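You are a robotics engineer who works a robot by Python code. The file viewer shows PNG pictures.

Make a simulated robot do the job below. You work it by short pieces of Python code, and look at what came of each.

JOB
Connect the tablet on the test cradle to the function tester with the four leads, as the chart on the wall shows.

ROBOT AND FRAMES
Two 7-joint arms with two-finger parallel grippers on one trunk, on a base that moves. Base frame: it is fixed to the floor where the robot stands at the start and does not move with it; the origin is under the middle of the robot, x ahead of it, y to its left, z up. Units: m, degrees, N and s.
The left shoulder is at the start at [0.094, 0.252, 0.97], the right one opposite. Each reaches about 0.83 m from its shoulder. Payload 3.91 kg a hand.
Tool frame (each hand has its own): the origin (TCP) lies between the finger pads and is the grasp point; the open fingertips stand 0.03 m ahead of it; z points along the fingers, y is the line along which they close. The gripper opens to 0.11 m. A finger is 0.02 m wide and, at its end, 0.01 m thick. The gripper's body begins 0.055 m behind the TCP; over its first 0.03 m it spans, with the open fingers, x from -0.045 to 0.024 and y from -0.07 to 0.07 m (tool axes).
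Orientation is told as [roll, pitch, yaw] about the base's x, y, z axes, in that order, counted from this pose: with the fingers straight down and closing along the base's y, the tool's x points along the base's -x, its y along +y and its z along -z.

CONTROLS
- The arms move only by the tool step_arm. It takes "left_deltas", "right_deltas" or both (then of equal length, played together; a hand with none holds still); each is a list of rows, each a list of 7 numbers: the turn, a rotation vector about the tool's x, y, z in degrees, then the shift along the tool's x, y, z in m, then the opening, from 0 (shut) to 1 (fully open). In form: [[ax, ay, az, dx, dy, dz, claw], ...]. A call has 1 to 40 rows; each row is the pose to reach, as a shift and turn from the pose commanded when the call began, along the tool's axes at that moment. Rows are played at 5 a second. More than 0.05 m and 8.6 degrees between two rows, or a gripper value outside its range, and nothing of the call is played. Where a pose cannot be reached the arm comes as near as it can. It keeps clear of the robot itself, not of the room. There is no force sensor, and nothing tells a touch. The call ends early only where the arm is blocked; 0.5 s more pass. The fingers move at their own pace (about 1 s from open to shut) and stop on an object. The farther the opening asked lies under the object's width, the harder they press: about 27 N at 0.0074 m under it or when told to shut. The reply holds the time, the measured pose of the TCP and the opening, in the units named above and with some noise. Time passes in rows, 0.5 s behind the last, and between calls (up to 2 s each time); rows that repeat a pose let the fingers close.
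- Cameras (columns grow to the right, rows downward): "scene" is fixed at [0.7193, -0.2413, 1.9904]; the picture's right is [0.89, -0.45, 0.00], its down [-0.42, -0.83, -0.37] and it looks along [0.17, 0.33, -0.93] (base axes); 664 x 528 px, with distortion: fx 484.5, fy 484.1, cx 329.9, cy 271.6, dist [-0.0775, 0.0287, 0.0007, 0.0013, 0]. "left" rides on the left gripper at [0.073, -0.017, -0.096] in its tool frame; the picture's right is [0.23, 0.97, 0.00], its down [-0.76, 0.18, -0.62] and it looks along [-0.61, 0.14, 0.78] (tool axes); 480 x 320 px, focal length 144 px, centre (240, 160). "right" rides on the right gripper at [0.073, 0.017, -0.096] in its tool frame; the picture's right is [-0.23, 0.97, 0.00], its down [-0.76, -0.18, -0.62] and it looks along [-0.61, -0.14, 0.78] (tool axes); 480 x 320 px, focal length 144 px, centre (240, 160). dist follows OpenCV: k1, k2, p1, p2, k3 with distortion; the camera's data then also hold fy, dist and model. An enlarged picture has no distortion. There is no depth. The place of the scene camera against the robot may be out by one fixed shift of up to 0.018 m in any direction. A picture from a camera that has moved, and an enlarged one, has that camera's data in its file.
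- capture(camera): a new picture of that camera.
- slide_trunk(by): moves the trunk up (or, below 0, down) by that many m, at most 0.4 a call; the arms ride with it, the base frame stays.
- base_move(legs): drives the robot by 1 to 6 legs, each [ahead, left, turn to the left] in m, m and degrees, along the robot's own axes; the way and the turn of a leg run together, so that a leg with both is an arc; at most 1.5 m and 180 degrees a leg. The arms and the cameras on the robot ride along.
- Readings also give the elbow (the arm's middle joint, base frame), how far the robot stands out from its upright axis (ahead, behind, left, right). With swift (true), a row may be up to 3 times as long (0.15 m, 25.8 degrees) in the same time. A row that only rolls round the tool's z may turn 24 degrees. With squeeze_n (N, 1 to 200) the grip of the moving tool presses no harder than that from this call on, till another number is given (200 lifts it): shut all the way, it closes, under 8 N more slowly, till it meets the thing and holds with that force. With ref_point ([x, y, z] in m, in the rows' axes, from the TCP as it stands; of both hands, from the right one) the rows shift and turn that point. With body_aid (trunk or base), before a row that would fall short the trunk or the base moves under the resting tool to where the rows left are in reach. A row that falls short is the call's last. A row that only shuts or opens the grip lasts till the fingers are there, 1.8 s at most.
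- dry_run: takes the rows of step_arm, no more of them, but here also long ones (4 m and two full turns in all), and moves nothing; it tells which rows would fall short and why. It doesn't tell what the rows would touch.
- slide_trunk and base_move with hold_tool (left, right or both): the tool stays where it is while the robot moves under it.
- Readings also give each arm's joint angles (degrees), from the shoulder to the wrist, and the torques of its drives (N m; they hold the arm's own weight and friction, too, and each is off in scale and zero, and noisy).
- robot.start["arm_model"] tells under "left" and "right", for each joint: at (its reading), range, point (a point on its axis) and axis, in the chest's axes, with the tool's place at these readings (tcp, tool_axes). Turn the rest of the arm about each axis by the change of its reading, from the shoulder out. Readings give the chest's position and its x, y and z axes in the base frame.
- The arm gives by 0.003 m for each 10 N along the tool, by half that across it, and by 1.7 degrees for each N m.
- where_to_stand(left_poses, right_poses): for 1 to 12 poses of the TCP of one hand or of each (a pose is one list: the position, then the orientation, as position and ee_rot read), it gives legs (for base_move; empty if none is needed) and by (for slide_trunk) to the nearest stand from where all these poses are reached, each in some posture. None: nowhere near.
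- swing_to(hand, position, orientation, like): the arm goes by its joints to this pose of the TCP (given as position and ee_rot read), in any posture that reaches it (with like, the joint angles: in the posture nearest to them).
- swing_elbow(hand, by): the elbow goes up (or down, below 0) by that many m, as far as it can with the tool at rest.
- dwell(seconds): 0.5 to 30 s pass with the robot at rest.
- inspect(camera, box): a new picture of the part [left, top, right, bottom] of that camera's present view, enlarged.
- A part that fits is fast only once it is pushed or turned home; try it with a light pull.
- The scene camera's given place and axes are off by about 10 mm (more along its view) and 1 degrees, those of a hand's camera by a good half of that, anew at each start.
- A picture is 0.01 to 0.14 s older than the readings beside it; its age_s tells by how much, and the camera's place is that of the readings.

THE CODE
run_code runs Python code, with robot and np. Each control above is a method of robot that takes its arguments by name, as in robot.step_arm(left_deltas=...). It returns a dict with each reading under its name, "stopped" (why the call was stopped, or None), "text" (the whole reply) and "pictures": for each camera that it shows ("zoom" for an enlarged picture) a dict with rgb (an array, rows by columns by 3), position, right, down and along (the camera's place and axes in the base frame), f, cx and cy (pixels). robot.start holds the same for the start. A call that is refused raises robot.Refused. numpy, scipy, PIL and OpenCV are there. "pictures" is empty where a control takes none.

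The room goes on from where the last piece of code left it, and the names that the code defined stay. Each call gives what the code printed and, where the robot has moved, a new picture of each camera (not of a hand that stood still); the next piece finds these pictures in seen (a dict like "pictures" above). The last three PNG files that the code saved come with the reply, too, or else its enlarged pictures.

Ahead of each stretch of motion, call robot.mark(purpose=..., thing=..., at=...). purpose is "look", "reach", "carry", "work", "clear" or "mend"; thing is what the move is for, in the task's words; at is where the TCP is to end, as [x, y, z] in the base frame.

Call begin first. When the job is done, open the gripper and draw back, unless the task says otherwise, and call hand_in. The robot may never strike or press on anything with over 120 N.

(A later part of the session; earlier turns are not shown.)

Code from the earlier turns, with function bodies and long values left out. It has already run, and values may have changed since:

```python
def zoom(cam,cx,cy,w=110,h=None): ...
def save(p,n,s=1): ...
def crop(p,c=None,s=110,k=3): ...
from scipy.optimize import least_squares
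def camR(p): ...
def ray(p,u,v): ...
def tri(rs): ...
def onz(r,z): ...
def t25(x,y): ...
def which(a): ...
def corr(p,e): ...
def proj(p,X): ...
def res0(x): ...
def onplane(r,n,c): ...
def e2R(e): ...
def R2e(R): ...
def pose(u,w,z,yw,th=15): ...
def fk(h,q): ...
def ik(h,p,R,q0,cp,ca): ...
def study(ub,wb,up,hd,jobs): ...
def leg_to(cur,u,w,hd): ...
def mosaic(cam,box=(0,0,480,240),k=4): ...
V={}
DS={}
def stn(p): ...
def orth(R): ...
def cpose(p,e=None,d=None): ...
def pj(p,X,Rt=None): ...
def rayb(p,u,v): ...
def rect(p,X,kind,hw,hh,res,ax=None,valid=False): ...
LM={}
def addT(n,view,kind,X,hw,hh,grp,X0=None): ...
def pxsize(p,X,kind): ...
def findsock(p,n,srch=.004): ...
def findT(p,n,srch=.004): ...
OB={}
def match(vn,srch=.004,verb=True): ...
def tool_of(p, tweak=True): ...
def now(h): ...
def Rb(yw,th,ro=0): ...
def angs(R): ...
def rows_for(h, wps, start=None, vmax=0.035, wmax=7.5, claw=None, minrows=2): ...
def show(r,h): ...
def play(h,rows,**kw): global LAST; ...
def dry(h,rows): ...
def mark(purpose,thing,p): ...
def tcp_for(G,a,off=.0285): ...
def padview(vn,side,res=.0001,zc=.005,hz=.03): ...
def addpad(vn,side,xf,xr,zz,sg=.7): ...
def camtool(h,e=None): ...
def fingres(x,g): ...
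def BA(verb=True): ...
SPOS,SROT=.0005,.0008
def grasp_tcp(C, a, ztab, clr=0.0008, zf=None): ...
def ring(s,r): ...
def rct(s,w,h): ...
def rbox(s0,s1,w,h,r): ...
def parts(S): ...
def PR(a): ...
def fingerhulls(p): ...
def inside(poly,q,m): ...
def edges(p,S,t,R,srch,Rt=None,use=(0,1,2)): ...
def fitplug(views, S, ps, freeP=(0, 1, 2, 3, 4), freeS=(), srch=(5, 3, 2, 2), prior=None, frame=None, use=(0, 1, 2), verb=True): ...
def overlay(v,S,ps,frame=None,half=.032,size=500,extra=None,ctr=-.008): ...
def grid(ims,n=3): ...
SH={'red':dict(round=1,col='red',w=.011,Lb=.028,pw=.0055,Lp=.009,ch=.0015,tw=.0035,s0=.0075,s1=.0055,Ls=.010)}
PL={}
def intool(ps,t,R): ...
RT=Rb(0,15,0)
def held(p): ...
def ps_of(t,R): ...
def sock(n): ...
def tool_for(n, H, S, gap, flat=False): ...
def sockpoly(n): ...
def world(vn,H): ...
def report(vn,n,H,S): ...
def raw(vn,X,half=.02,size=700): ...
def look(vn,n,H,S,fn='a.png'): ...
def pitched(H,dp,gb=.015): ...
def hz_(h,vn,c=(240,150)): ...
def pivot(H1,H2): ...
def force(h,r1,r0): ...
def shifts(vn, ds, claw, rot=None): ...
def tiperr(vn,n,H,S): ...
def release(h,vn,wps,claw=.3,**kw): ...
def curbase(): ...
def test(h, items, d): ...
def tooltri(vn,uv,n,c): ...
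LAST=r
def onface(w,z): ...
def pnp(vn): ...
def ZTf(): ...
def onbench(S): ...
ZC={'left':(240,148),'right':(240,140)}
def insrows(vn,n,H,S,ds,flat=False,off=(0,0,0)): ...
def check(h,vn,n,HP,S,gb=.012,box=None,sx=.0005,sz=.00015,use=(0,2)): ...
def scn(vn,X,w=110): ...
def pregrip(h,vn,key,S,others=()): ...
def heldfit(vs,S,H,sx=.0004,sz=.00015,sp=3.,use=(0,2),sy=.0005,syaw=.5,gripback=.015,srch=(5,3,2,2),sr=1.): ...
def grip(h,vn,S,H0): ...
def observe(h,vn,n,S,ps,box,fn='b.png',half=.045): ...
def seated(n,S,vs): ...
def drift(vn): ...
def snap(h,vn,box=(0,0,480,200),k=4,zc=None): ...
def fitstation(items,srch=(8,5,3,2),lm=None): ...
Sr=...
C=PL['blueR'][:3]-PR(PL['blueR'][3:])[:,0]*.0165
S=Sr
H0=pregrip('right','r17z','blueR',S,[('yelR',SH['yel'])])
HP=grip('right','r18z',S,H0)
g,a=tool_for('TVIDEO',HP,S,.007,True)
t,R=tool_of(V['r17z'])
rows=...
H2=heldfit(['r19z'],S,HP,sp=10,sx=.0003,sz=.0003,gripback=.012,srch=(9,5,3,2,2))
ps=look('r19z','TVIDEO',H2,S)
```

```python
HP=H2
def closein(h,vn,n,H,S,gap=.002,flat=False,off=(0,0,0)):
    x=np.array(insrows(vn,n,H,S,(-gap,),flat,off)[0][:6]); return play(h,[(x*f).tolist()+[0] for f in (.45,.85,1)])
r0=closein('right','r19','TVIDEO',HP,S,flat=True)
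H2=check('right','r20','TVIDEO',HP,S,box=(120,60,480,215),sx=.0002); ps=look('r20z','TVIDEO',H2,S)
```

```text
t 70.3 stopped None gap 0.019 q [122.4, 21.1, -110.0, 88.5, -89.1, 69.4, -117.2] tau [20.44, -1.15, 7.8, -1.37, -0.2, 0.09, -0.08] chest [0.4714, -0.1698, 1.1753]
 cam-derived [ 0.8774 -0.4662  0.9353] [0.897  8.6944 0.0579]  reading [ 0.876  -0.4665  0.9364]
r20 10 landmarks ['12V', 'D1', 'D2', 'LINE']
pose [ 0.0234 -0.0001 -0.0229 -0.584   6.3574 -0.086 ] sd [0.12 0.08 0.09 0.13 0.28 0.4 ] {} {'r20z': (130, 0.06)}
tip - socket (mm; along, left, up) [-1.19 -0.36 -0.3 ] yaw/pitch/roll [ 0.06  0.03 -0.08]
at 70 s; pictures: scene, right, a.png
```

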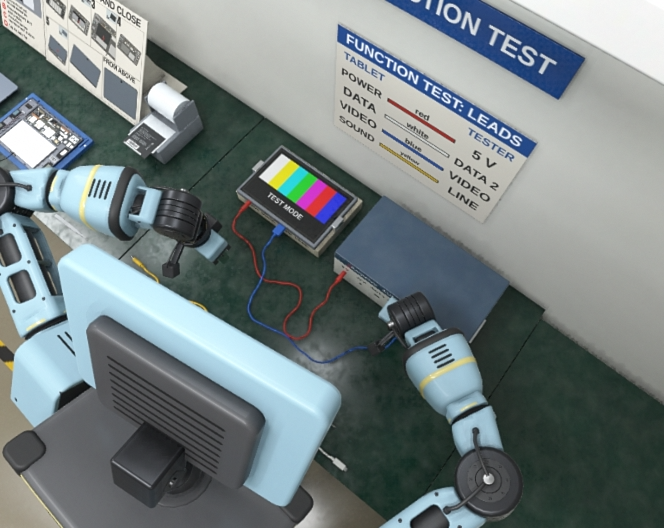

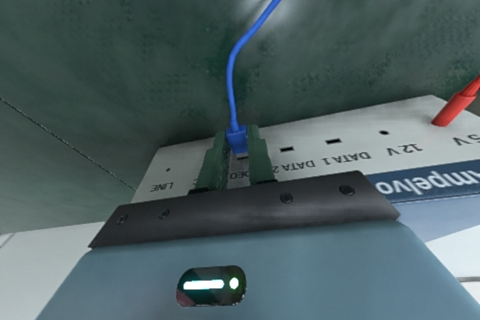

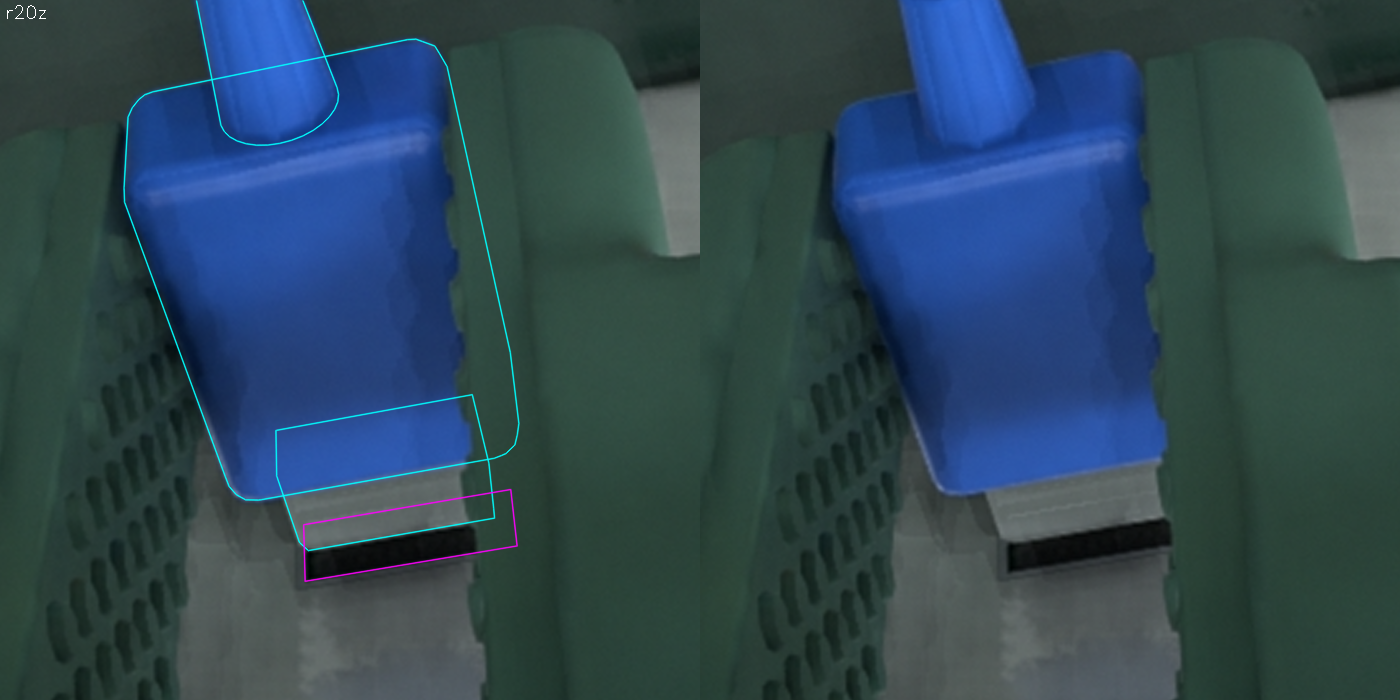

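```python
HP=H2; Fs=PR([sock('TVIDEO')[1],0,0])
mark('work','press the blue plug into the tester VIDEO socket',tool_for('TVIDEO',HP,S,-S['Lp'],True)[0])
r=play('right',shifts('r20',[Fs@np.array([d,.0003,.0003]) for d in (.0008,.0028,.005,.0072)],0)); F=force('right',r,r0); print('force',F)
H2=check('right','r21','TVIDEO',HP,S,box=(120,60,480,215)); ps=look('r21z','TVIDEO',H2,S)
e=tiperr('r21z','TVIDEO',H2,S)
if e[0]>.0022:
    HP=H2; D=.0088-e[0]+.006
    r=play('right',shifts('r21',[Fs@np.array([D*f,0,0]) for f in (.18,.4,.62,.84,1)],0)); print('D',D,'force',force('right',r,r0))
    H2=check('right','r22','TVIDEO',HP,S,box=(120,60,480,215)); ps=look('r22z','TVIDEO',H2,S,'b.png')
```

```text
t 71.4 stopped None gap 0.019 q [122.0, 20.4, -109.9, 86.7, -88.8, 69.7, -118.3] tau [19.0, -0.66, 6.99, -3.12, -1.14, -0.68, -0.11] chest [0.4711, -0.1706, 1.1758]
 cam-derived [ 0.8815 -0.4659  0.9368] [ 0.9297  8.6497 -0.1826]  reading [ 0.8808 -0.465   0.9352]
force [ 7.4622  1.113  -5.8899]
r21 9 landmarks ['12V', 'D1', 'D2', 'LINE']
pose [ 0.0234 -0.0001 -0.0229 -0.5715  6.3883 -0.0896] sd [0.14 0.08 0.11 0.13 0.3  0.39] {} {'r21z': (130, 0.07)}
tip - socket (mm; along, left, up) [ 3.18  0.32 -0.03] yaw/pitch/roll [ 0.11  0.04 -0.36]
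t 72.6 stopped None gap 0.019 q [121.5, 19.3, -109.4, 83.6, -87.4, 70.7, -120.5] tau [22.53, 0.21, 8.79, -7.56, -3.53, -2.36, -0.19] chest [0.4706, -0.1726, 1.1754]
 cam-derived [ 0.8865 -0.4654  0.9377] [ 0.9299  7.6338 -0.351 ]  reading [ 0.8876 -0.466   0.9361]
D 0.011623932320363689 force [23.4155  3.4824 -5.9726]
r22 9 landmarks ['12V', 'D1', 'D2', 'MIC', 'LINE']
pose [ 0.0234 -0.0001 -0.0229 -0.5637  6.2278 -0.1261] sd [0.14 0.08 0.11 0.13 0.3  0.4 ] {} {'r22z': (131, 0.09)}
tip - socket (mm; along, left, up) [ 8.91  0.25 -0.14] yaw/pitch/roll [ 0.04 -1.12 -0.58]
at 73 s; pictures: scene, right, a.png, b.png
```

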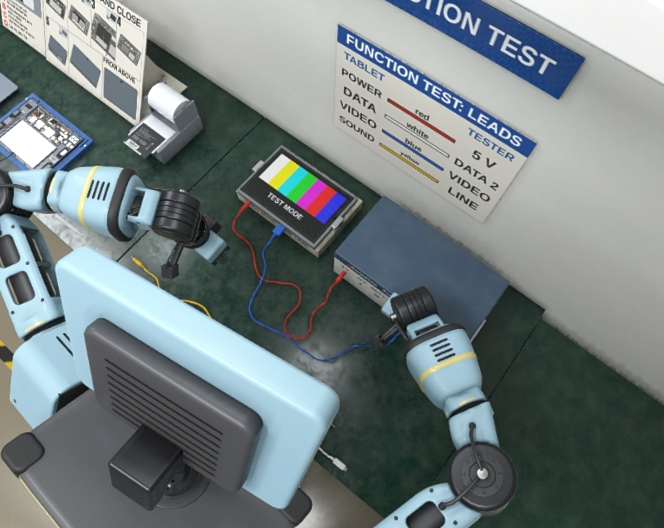

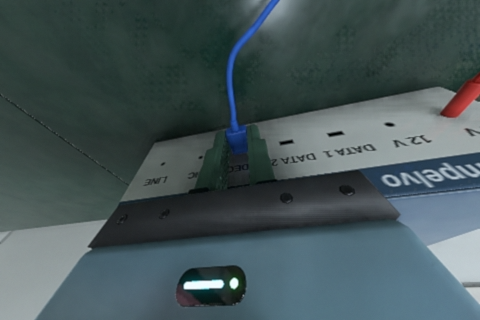

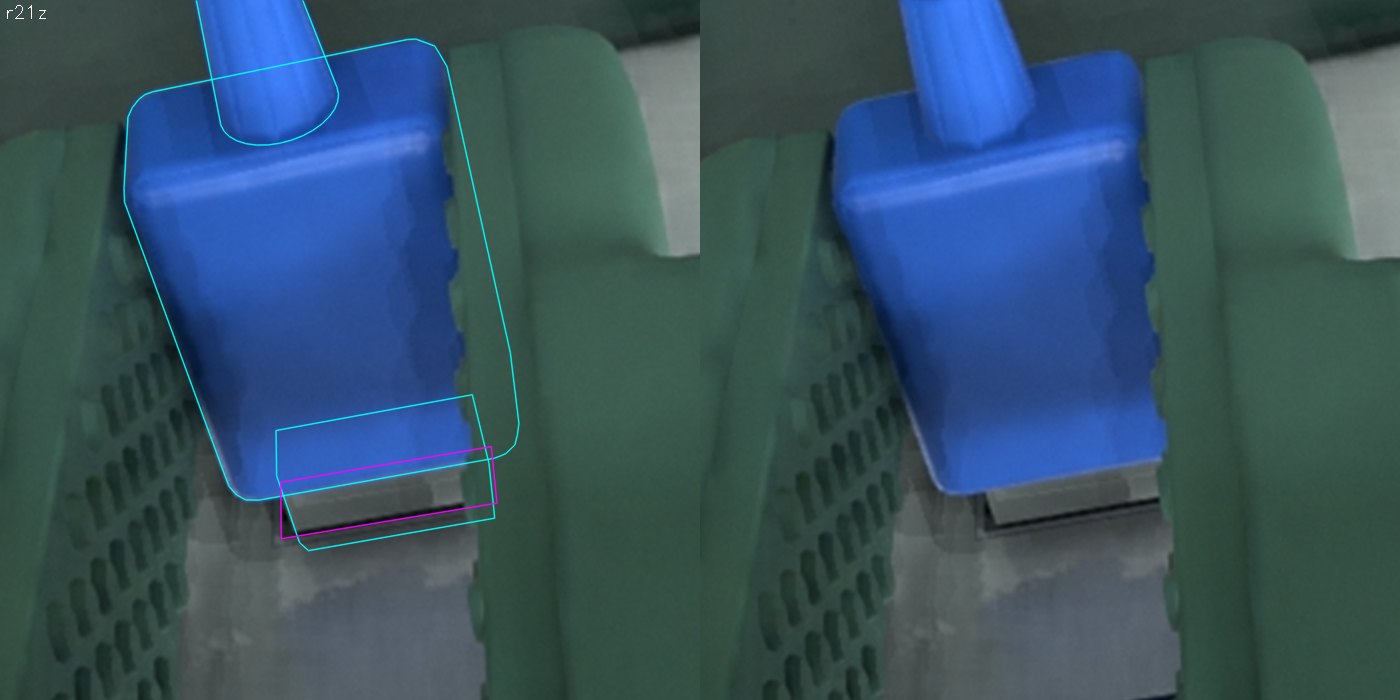

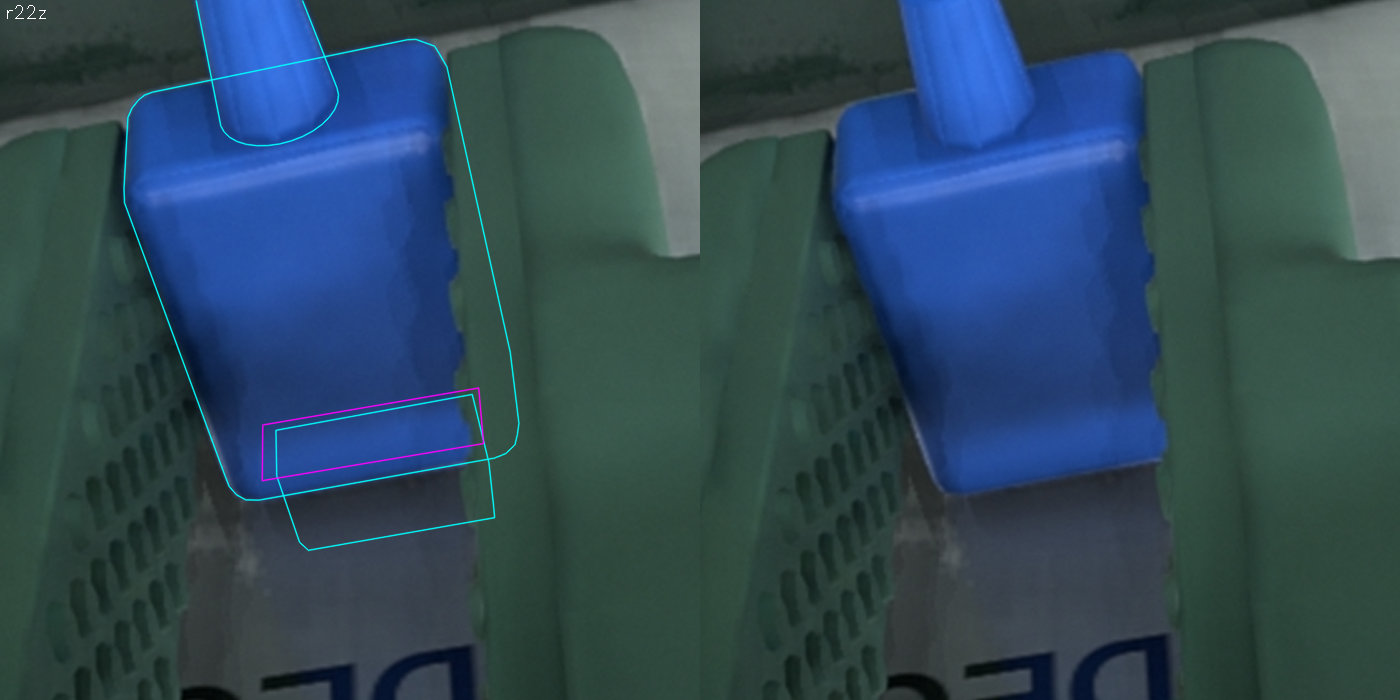

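```python
HP=H2
mark('work','light pull on the blue plug in the tester',tool_of(V['r22'])[0])
r=play('right',shifts('r22',[Fs@np.array([d,0,0]) for d in (-.0035,-.0075,-.0102)],0)); print('force',force('right',r,r0))
H2=check('right','r23','TVIDEO',HP,S,box=(120,60,480,215)); ps=report('r23z','TVIDEO',H2,S)
if tiperr('r23z','TVIDEO',H2,S)[0]>.0086:
    p=np.array([.725,-.45,1.045]); mark('clear','blue plug in the tester',p)
    r=release('right','r23',[(p,(0,6,0))],claw=.36)
    snap('right','r24',box=(120,0,480,200)); snap('left','l29',box=(0,0,480,200)); BA(1)
    scn('s9',LM['D2']['X']-[.02,0,0]); save(V['s9'],'a.png',1.4); save(V['r24'],'b.png',1); save(V['l29'],'c.png',.8)
    for vs in (['s9'],['l29'],['r24']): seated('TVIDEO',S,vs)
```

```text
t 73.4 stopped None gap 0.019 q [121.8, 20.1, -109.6, 85.8, -89.0, 69.8, -118.6] tau [18.97, -1.56, 7.26, -0.31, 0.02, -0.21, -0.11] chest [0.473, -0.1718, 1.1766]
 cam-derived [ 0.887  -0.466   0.9365] [ 0.8268  8.7418 -0.2162]  reading [ 0.8871 -0.466   0.9356]
force [-1.6461  0.7645 -2.0669]
r23 9 landmarks ['12V', 'D1', 'D2', 'MIC', 'LINE']
pose [ 0.0234 -0.0001 -0.0229 -0.5553  6.2522  0.0305] sd [0.14 0.08 0.11 0.13 0.3  0.4 ] {} {'r23z': (128, 0.08)}
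tip - socket (mm; along, left, up) [ 8.89  0.26 -0.  ] yaw/pitch/roll [ 0.02  0.   -0.28]
t 76.1 stopped None gap 0.0398 q [136.8, 28.7, -103.6, 119.7, -78.9, 77.9, -95.3] tau [16.02, -1.58, 7.48, -2.48, -0.09, 0.16, -0.13] chest [0.4712, -0.1714, 1.1784]
 cam-derived [ 0.7225 -0.453   1.0455] [ 0.0653  5.983  -0.0476]  reading [ 0.724  -0.4523  1.0451]
r24 20 landmarks ['DATA', 'SOUND', '12V', 'MIC']
l29 25 landmarks ['DATA', '12V', 'D1', 'D2']
cost 328.2 dof 1089 stations rms [0.6  0.55 0.48 0.42 0.56 0.69] fing 0.7
scene [-13.06  -6.02  15.44 -18.31  14.81   4.4 ] +- [0.86 0.94 1.12 0.72 0.74 0.46]
left [ 0.29 -8.3   0.95 -1.04 -2.02  5.21] +- [0.11 0.81 0.81 0.54 0.46 0.41]
right [ 2.18  2.47 -0.57 -9.91 -3.48 -4.12] +- [0.13 0.8  0.84 0.58 0.45 0.42]
{'uA': (0.90509, 0.2), 'yA': (0.00507, 0.56), 'zA': (0.91025, 1.13), 'uB': (0.90949, 0.2), 'uC': (0.90686, 0.2), 'yC': (0.00518, 0.53), 'zC': (0.91042, 1.13), 'zS': (0.92046, 1.13), 'dl': (0.00119, 0.16), 'zf': (0.02942, 1.32), 'hwf': (0.00979, 0.08)}
{'r16': (3, 0.09, 0.2), 'r19': (9, 0.06, 0.1), 'r24': (20, 0.05, 0.1), 'l29': (25, 0.09, 0.3)}
TVIDEO body front - socket (mm) [ 0.12  0.38 -0.01] [ 0.31 -0.04  0.  ]
TVIDEO body front - socket (mm) [-0.04  0.   -0.03] [-1.66 -0.22  0.  ]
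TVIDEO body front - socket (mm) [ 0.13 -0.04 -0.01] [-0.76 -0.23  0.  ]
at 76 s; pictures: scene, right, a.png, b.png, c.png
```

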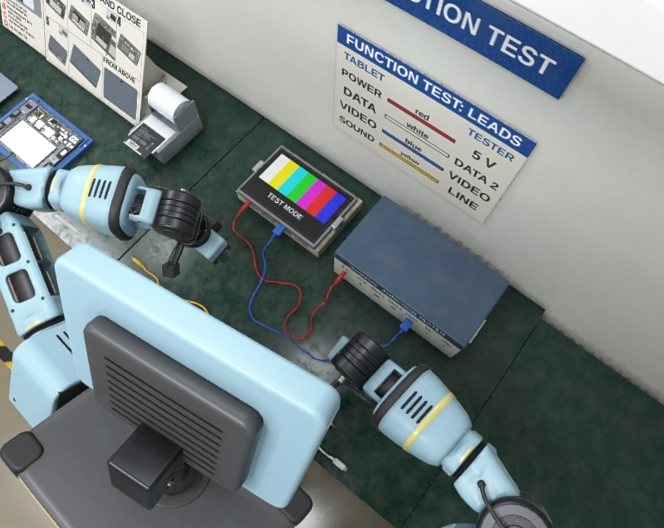

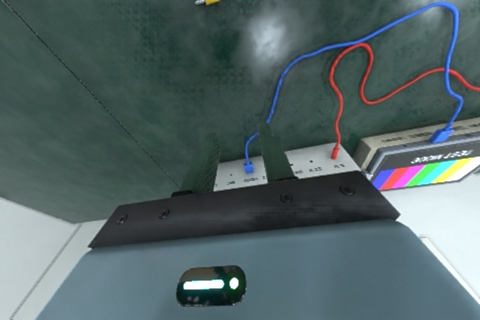

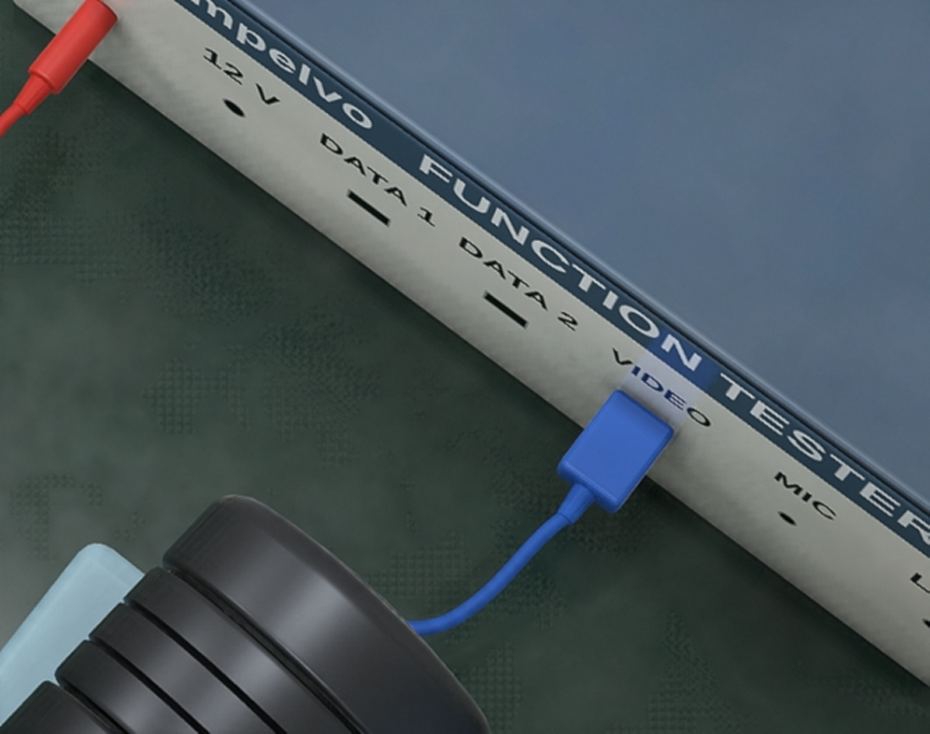

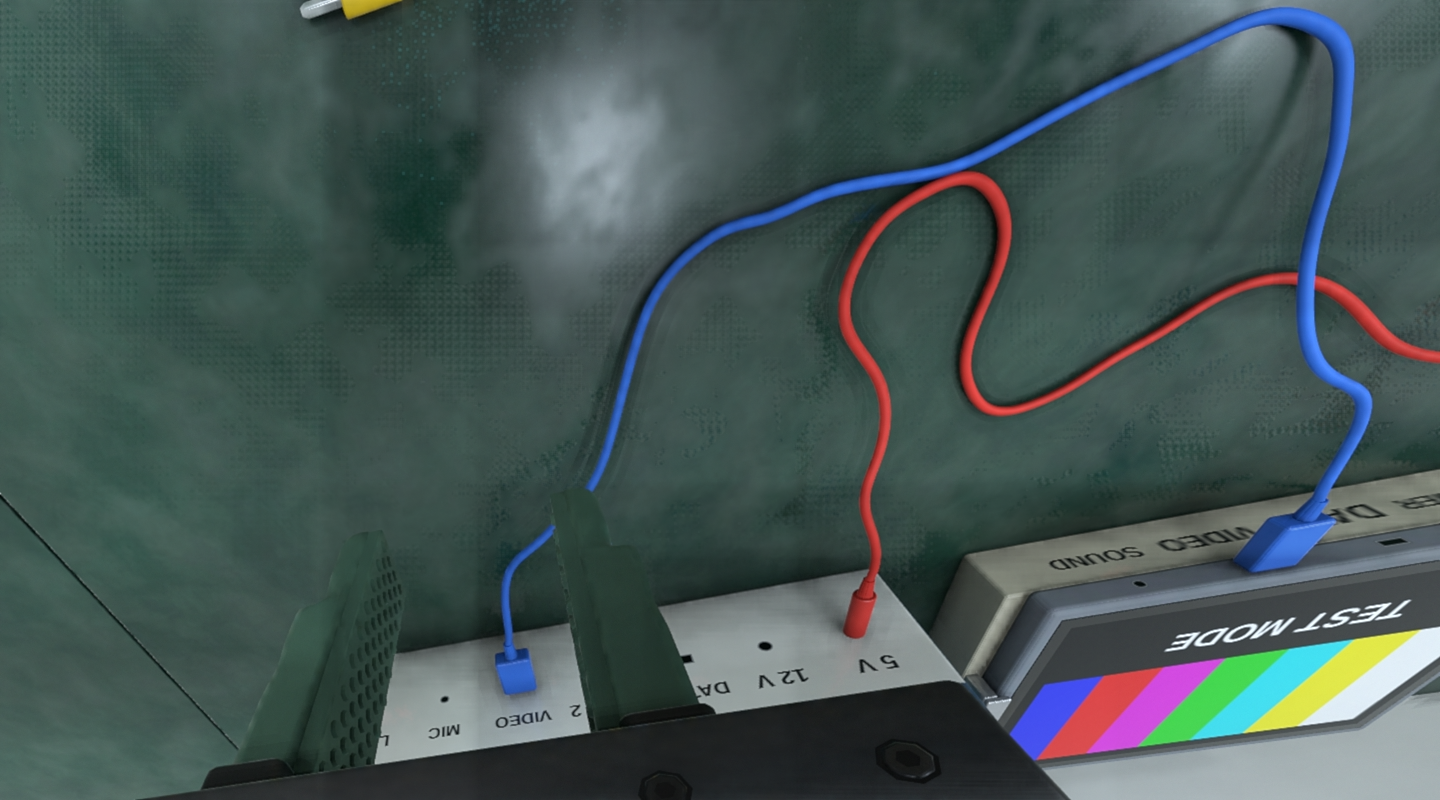

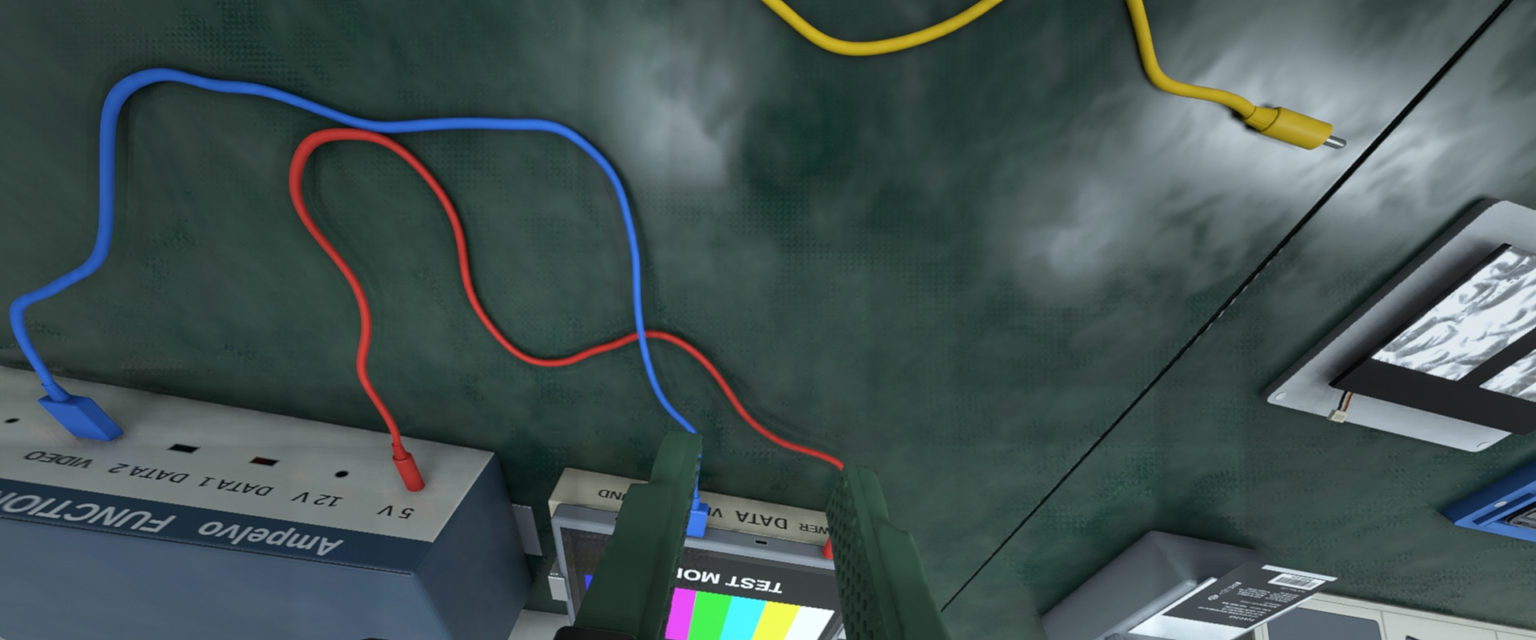

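```python
S=SH['yel']
scn('s10',PL['yelL'][:3]); 
PL['yelL'],_=fitplug(['s10','l29'],S,PL['yelL'],use=(0,2),srch=(5,3,2),prior=lambda q:np.array(onbench(S)(q))*3)
PL['whL'],_=fitplug(['whL'],SH['whA'],PL['whL'],use=(0,2),srch=(3,2),prior=lambda q:np.array(onbench(SH['whA'])(q))*3)
a=(PL['yelL'][3],3.5,0); C=PL['yelL'][:3]-PR(PL['yelL'][3:])[:,0]*.0155; g=grasp_tcp(C,a,ZTf(),.0006); print(g,a)
rows=rows_for('left',[(np.array([.66,.07,.99]),(50,5,0)),(g-Rb(*a)[:,2]*.03,a)],start=tool_of(V['l29']),claw=(.27,0,.8)); dry('left',rows)
mark('reach','yellow lead, tablet end',g)
r=play('left',rows)
snap('left','l30',box=(0,0,480,215),zc=(240,130)); save(V['l30'],'a.png',.8)
```

```text
pose [ 0.6161  0.163   0.8651 90.6477  0.0011  0.    ] sd [0.07 0.11 0.07 0.16 0.13] {} {'s10': (95, 0.31), 'l29': (121, 0.57)}
pose [ 0.5617  0.0824  0.8643 90.2917  0.0053  0.    ] sd [0.09 0.16 0.07 0.24 0.13] {} {'whL': (98, 0.06)}
[0.6163 0.1459 0.8909] (np.float64(90.64772031936977), 3.5, 0)
14 rows: every row is in reach
t 79.3 stopped None gap 0.0302 q [-24.1, 61.3, 50.4, 130.3, 71.5, -102.3, 110.4] tau [1.11, 8.71, 6.39, 1.81, -0.09, -0.12, -0.06] chest [0.4731, -0.1714, 1.1754]
 cam-derived [0.6187 0.1461 0.9226] [90.6076  3.3387 -0.1929]  reading [0.6188 0.146  0.922 ]
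l30 0 landmarks []
at 79 s; pictures: scene, left, a.png
```

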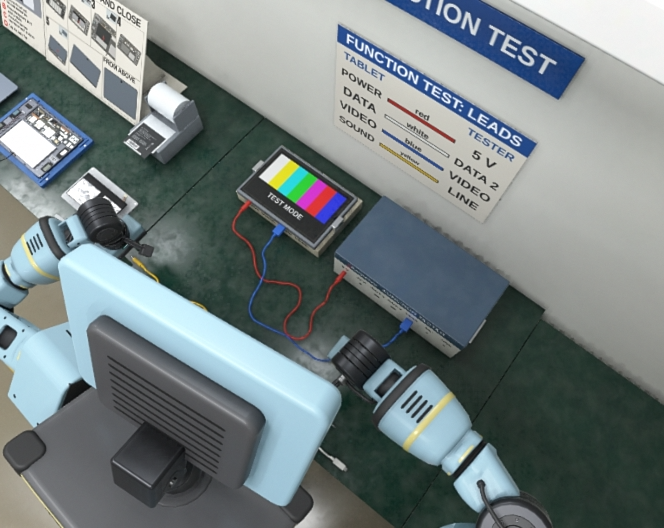

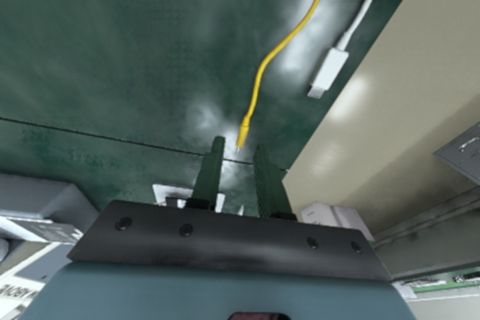

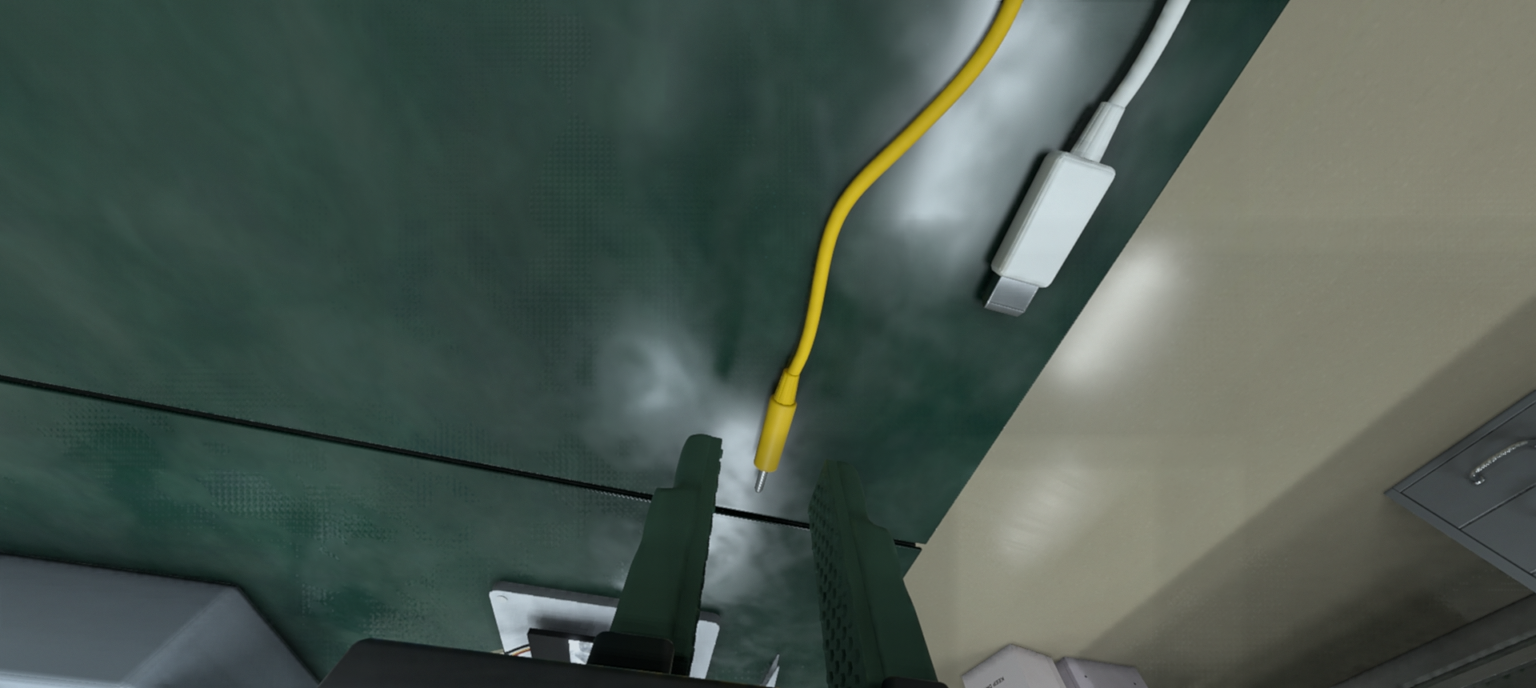

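```python
tight=lambda S:(lambda q:np.array(onbench(S)(q))*3)
for i in range(2):
    fitstation([('l30z',S,PL['yelL']),('l30',SH['whA'],PL['whL'])])
    PL['yelL'],S=fitplug(['s10','l30z','l29'],S,PL['yelL'],freeS=('w','Lb','s0','s1','Ls'),use=(0,2),srch=(3,2),prior=tight(S))
    PL['whL'],SH['whA']=fitplug(['whL','l30','l18w'],SH['whA'],PL['whL'],freeS=('w','h','r','Lb','s0','s1','Ls'),use=(0,2),srch=(3,2),prior=tight(SH['whA']))
SH['yel']=S
a=(PL['yelL'][3],3.5,0); C=PL['yelL'][:3]-PR(PL['yelL'][3:])[:,0]*.0155; g=grasp_tcp(C,a,ZTf(),.0006); print(g,a)
r=play('left',rows_for('left',[(g,a)],start=tool_of(V['l30']),vmax=.012))
H0=pregrip('left','l31z','yelL',S,[('whL',SH['whA'])])
Hf=heldfit(['l31z'],S,H0,sx=.01,sz=.01,sy=.01,sp=.3,syaw=2)
save(np.hstack([overlay('l31z',S,H0,held,size=700,half=.03,ctr=-.011),overlay('l30',SH['whA'],PL['whL'],size=700,half=.045,ctr=-.014)]),'a.png')
```

```text
station [ 0.11 -0.81  0.32 -0.24  0.5  -1.15] tool [0.6187 0.1457 0.9218] [90.6761  3.3562 -0.2119]
pose [ 0.6162  0.163   0.8651 90.3638 -0.0131  0.    ] sd [0.03 0.07 0.06 0.07 0.13] {'w': np.float64(9.15), 'Lb': np.float64(27.37), 's0': np.float64(7.38), 's1': np.float64(5.26), 'Ls': np.float64(10.6)} {'s10': (95, 0.14), 'l30z': (213, 0.18), 'l29': (122, 0.31)}
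pose [ 0.5615  0.0829  0.8645 90.4867 -0.2143  0.    ] sd [0.04 0.07 0.03 0.09 0.09] {'w': np.float64(16.04), 'h': np.float64(9.2), 'r': np.float64(2.0), 'Lb': np.float64(28.1), 's0': np.float64(7.48), 's1': np.float64(5.5), 'Ls': np.float64(9.57)} {'whL': (98, 0.3), 'l30': (268, 0.09), 'l18w': (314, 0.11)}
station [ 0.12 -0.83  0.32 -0.12  0.41 -0.9 ] tool [0.6187 0.1456 0.9218] [90.6618  3.3484 -0.2081]
pose [ 0.6162  0.1631  0.865  90.3464 -0.0195  0.    ] sd [0.03 0.07 0.06 0.07 0.13] {'w': np.float64(9.15), 'Lb': np.float64(27.43), 's0': np.float64(7.39), 's1': np.float64(5.27), 'Ls': np.float64(10.56)} {'s10': (95, 0.13), 'l30z': (213, 0.17), 'l29': (121, 0.32)}
pose [ 0.5617  0.0829  0.8647 90.0898  0.1969  0.    ] sd [0.04 0.07 0.03 0.1  0.09] {'w': np.float64(15.99), 'h': np.float64(9.15), 'r': np.float64(1.93), 'Lb': np.float64(28.0), 's0': np.float64(7.48), 's1': np.float64(5.5), 'Ls': np.float64(9.61)} {'whL': (98, 0.17), 'l30': (269, 0.19), 'l18w': (319, 0.19)}
[0.6164 0.146  0.8909] (np.float64(90.3463674741777), 3.5, 0)
t 80.8 stopped None gap 0.0298 q [-25.8, 60.5, 45.4, 129.3, 67.1, -97.4, 109.9] tau [1.92, 8.65, 6.54, 1.73, -0.07, -0.07, -0.11] chest [0.4709, -0.1706, 1.1758]
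 cam-derived [0.6143 0.1459 0.8912] [90.4955  3.6477  0.2045]  reading [0.6146 0.1447 0.8908]
station [-0.45 -1.22  0.73 -0.26  0.52 -1.66] tool [0.6147 0.1457 0.8899] [90.586   3.6707  0.1671]
in tool [-0.0158 -0.0018  0.0259] H0 [ 0.0219 -0.0018 -0.0209 -0.2444 11.3104 -0.1191]
pose [ 0.0219 -0.0017 -0.021  -0.143  11.3013 -0.1191] sd [0.22 0.04 0.16 0.08 0.25] {} {'l31z': (235, 0.14)}
at 81 s; pictures: scene, left, a.png
```

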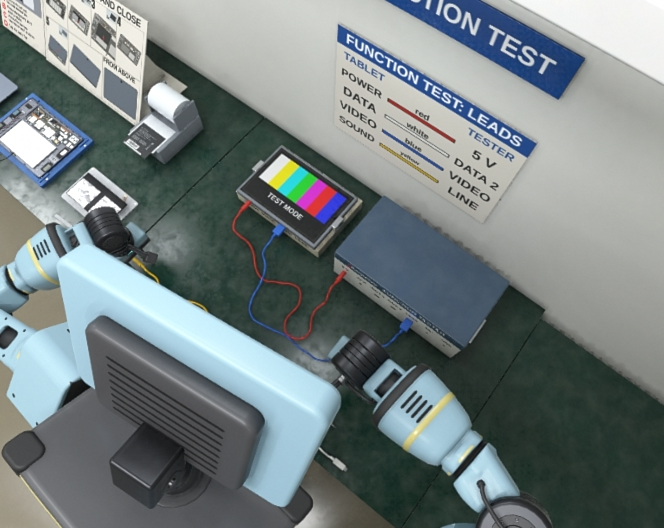

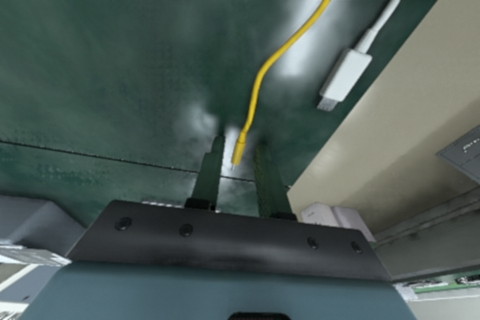

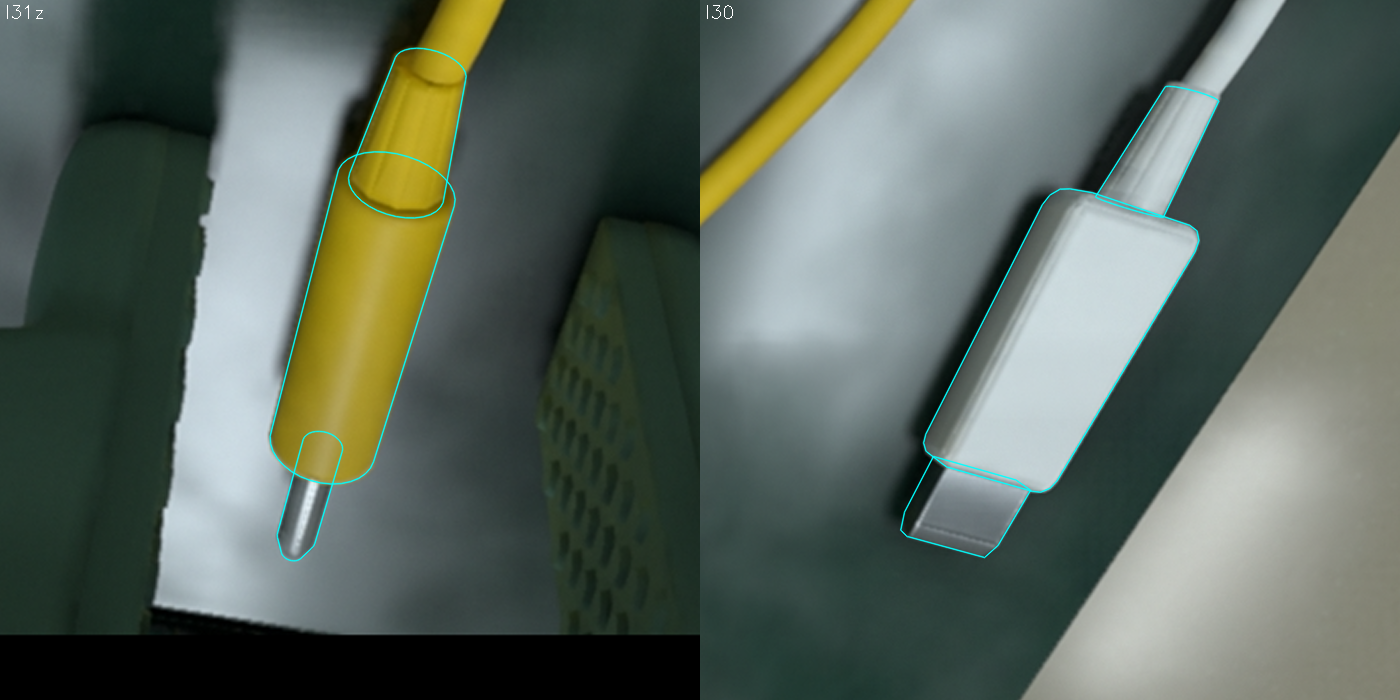

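```python
ZC['left']=(240,152)
HP=grip('left','l32z',S,H0)
save(overlay('l32z',S,HP,held,size=700,half=.03,ctr=-.011),'c.png')
g,a=tool_for('SOUND',HP,S,.007); print(g,a)
t,R=tool_of(V['l31z'])
rows=rows_for('left',[(t+[.008,-.012,.05],(82,3.5,0)),(np.array([.73,-.02,.975]),(32,3.5,0)),(g+[-.045,.006,.016],(3,a[1],0)),(g,a)],start=(t,R)); dry('left',rows)
assert abs(HP[4]-H0[4])<3 and LAST['left_finger_gap']>.007
mark('carry','yellow lead to the tablet SOUND socket',tool_for('SOUND',HP,S,-.014)[0])
r=play('left',rows)
snap('left','l33',box=(0,70,420,215),zc=ZC['left']); BA(1)
H2=heldfit(['l33z'],S,HP,sp=10,sx=.0003,sz=.0003,gripback=.010,srch=(9,5,3,2,2))
ps=look('l33z','SOUND',H2,S)
observe('right','r25','SOUND',S,ps,(240,90,480,200))
```

```text
t 81.3 stopped None gap 0.0081 q [-25.7, 60.6, 45.3, 129.3, 67.1, -97.4, 110.0] tau [1.32, 7.99, 6.7, 1.85, -0.01, -0.16, -0.11] chest [0.4709, -0.1706, 1.1757]
 cam-derived [0.6148 0.1456 0.8898] [90.5365  3.756   0.0601]  reading [0.6153 0.1447 0.8901]
pose [ 0.0221 -0.0001 -0.0207 -0.2291 11.3157  0.    ] sd [0.14 0.09 0.18 0.19 0.52] {} {'l32z': (70, 0.2)}
[ 0.8672 -0.1396  0.9349] [0.5153 3.6844 0.0449]
16 rows: every row is in reach
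t 85.0 stopped None gap 0.0081 q [-45.8, 142.1, 52.9, 98.3, 100.8, -62.7, 57.2] tau [18.84, 1.16, 7.0, -2.85, -0.07, 0.02, -0.07] chest [0.4708, -0.1705, 1.176]
 cam-derived [ 0.8689 -0.1418  0.9362] [ 0.3784  3.6189 -0.0824]  reading [ 0.8687 -0.1401  0.9371]
l33 6 landmarks ['DATA', '12V']
cost 335.8 dof 1101 stations rms [0.6  0.56 0.47 0.42 0.57 0.69] fing 0.7
scene [-13.11  -5.95  15.52 -18.27  14.89   4.4 ] +- [0.86 0.94 1.12 0.72 0.73 0.46]
left [ 0.28 -8.39  1.01 -0.99 -1.94  5.17] +- [0.11 0.8  0.8  0.54 0.45 0.41]
right [ 2.18  2.38 -0.48 -9.95 -3.5  -4.09] +- [0.13 0.79 0.83 0.58 0.45 0.42]
{'uA': (0.90513, 0.2), 'yA': (0.00503, 0.56), 'zA': (0.91014, 1.12), 'uB': (0.90952, 0.2), 'uC': (0.90688, 0.2), 'yC': (0.00516, 0.53), 'zC': (0.91031, 1.12), 'zS': (0.92035, 1.12), 'dl': (0.00121, 0.15), 'zf': (0.02957, 1.31), 'hwf': (0.00979, 0.08)}
{'r19': (9, 0.06, 0.1), 'r24': (20, 0.05, 0.1), 'l29': (25, 0.09, 0.3), 'l33': (6, 0.1, 0.2)}
pose [ 0.0221 -0.     -0.0209  0.3576 10.4978  0.    ] sd [0.22 0.1  0.19 0.19 0.54] {} {'l33z': (68, 0.13)}
tip - socket (mm; along, left, up) [-6.25 -1.52  0.65] yaw/pitch/roll [ 0.5  -0.91 -0.01]
r25 10 landmarks ['DATA', 'SOUND', '12V']
at 85 s; pictures: scene, left, c.png, a.png, b.png
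```

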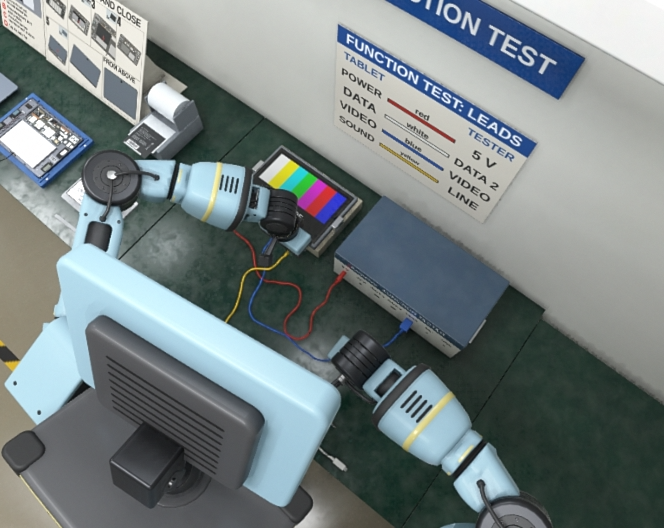

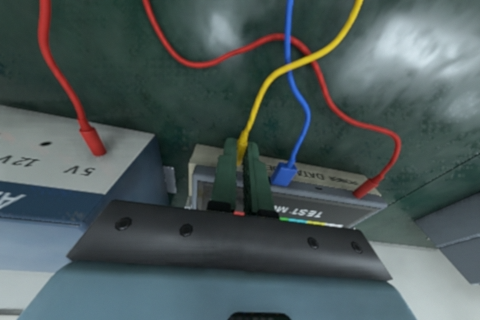

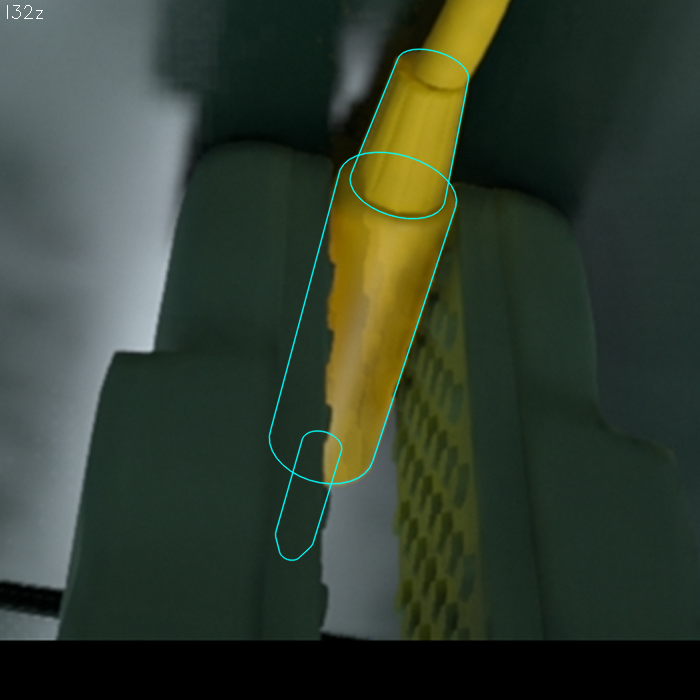

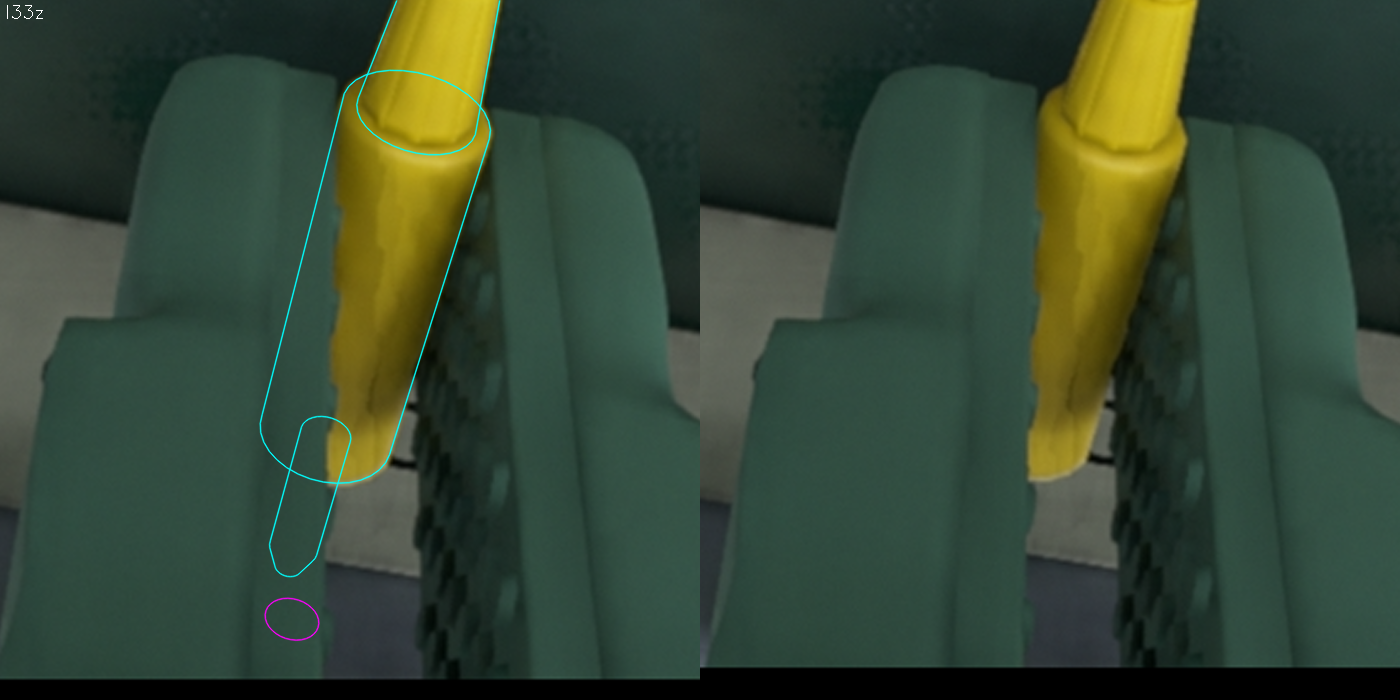

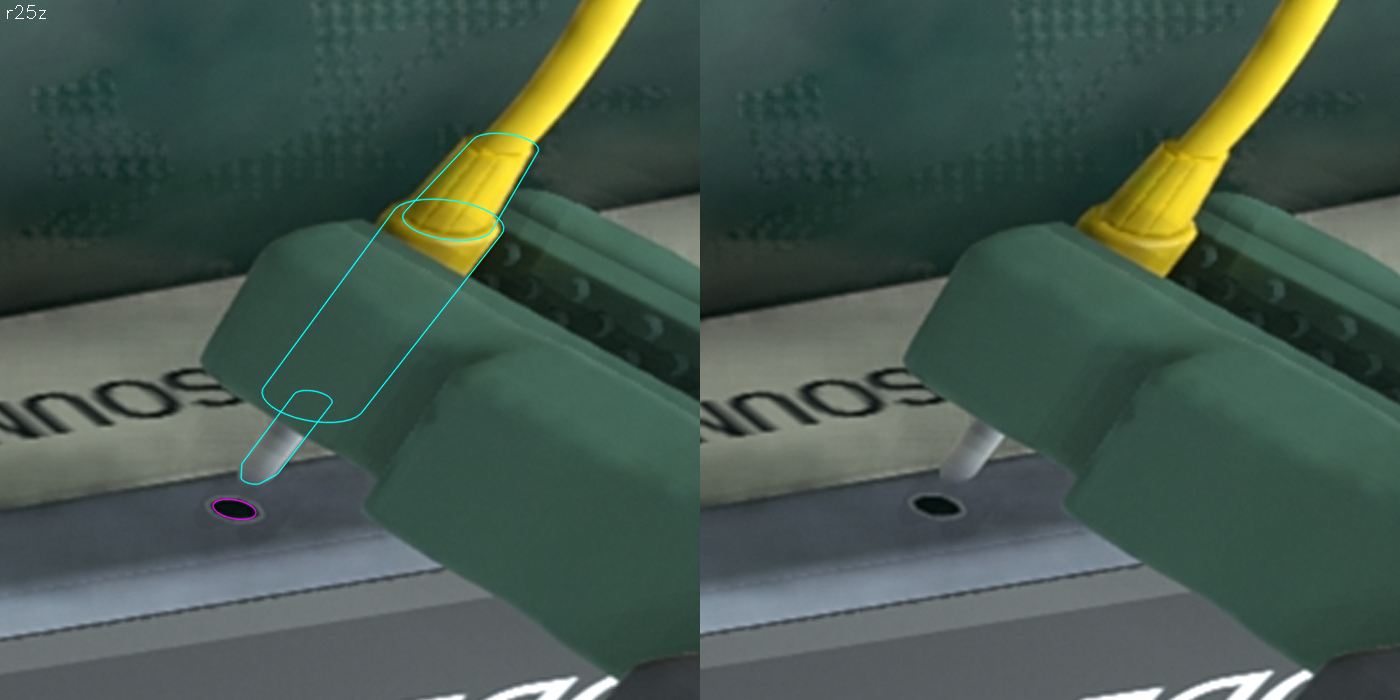

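```python
def joint(own,obsv,H,S,n,use=(0,1,2)):
    p0=world(own,H); c0=p0[:3]-PR(p0[3:])[:,0]*.012
    pr=lambda q:np.r_[(q[:3]-PR(q[3:])[:,0]*.012-c0)/.0005,(q[3]-p0[3])/.5,(q[4]-p0[4])/2,(q[5]-p0[5])/1]
    ps,_=fitplug([own,obsv],S,p0,prior=pr,use=use,srch=(4,3,2,2),freeP=(0,1,2,3,4) if S['round'] else range(6))
    t,R=tool_of(V[own]); a_,b_=intool(ps,t,R); H=ps_of(RT@a_,RT@b_); report(own,n,H,S); return H,ps
Hj,ps=joint('l33z','r25z',H2,S,'SOUND'); print(H2,Hj)
save(np.hstack([overlay('r25z',S,ps,half=.045,size=700,extra=[sockpoly('SOUND')]),overlay('l33z',S,ps,half=.028,size=700,extra=[sockpoly('SOUND')])]),'c.png')
HP=(Hj+H2)/2; HP[5]=0
r0=closein('left','l33','SOUND',HP,S,gap=.0025)
H2=check('left','l34','SOUND',HP,S,box=(0,70,420,215),sx=.0002); ps=look('l34z','SOUND',H2,S)
observe('right','r26','SOUND',S,ps,(240,90,480,200),half=.035)
Hj,ps=joint('l34z','r26z',H2,S,'SOUND')
```

```text
pose [ 0.8858 -0.1411  0.9108  0.7552 -0.3308 -0.0124] sd [0.08 0.09 0.1  0.15 0.19] {} {'l33z': (68, 0.16), 'r25z': (76, 0.39)}
tip - socket (mm; along, left, up) [-6.   -1.44  0.54] yaw/pitch/roll [ 0.47 -0.33 -0.01]
[ 0.0221 -0.     -0.0209  0.3576 10.4978  0.    ] [ 0.0223  0.     -0.0211  0.3281 11.0777  0.0058]
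t 85.9 stopped None gap 0.0081 q [-45.9, 142.1, 52.8, 98.0, 100.3, -62.1, 56.7] tau [18.36, 2.07, 6.79, -2.73, -0.01, -0.01, -0.06] chest [0.4708, -0.1705, 1.1759]
 cam-derived [ 0.8707 -0.1393  0.9349] [ 0.0044  4.1929 -0.2561]  reading [ 0.8707 -0.1402  0.936 ]
l34 6 landmarks ['DATA', '12V']
pose [ 0.0222  0.     -0.021   0.3733 10.6667  0.    ] sd [0.13 0.09 0.14 0.18 0.49] {} {'l34z': (69, 0.15)}
tip - socket (mm; along, left, up) [-2.33 -0.74 -0.16] yaw/pitch/roll [ 0.06 -0.12 -0.16]
drop bar4 1.5
r26 10 landmarks ['DATA', 'SOUND', '12V']
pose [ 0.8897 -0.1403  0.9098  0.2212  0.4937 -0.1577] sd [0.08 0.08 0.1  0.15 0.2 ] {} {'l34z': (69, 0.17), 'r26z': (75, 0.47)}
tip - socket (mm; along, left, up) [-2.11 -0.77 -0.18] yaw/pitch/roll [-0.07  0.49 -0.16]
at 86 s; pictures: scene, c.png, a.png, b.png
```

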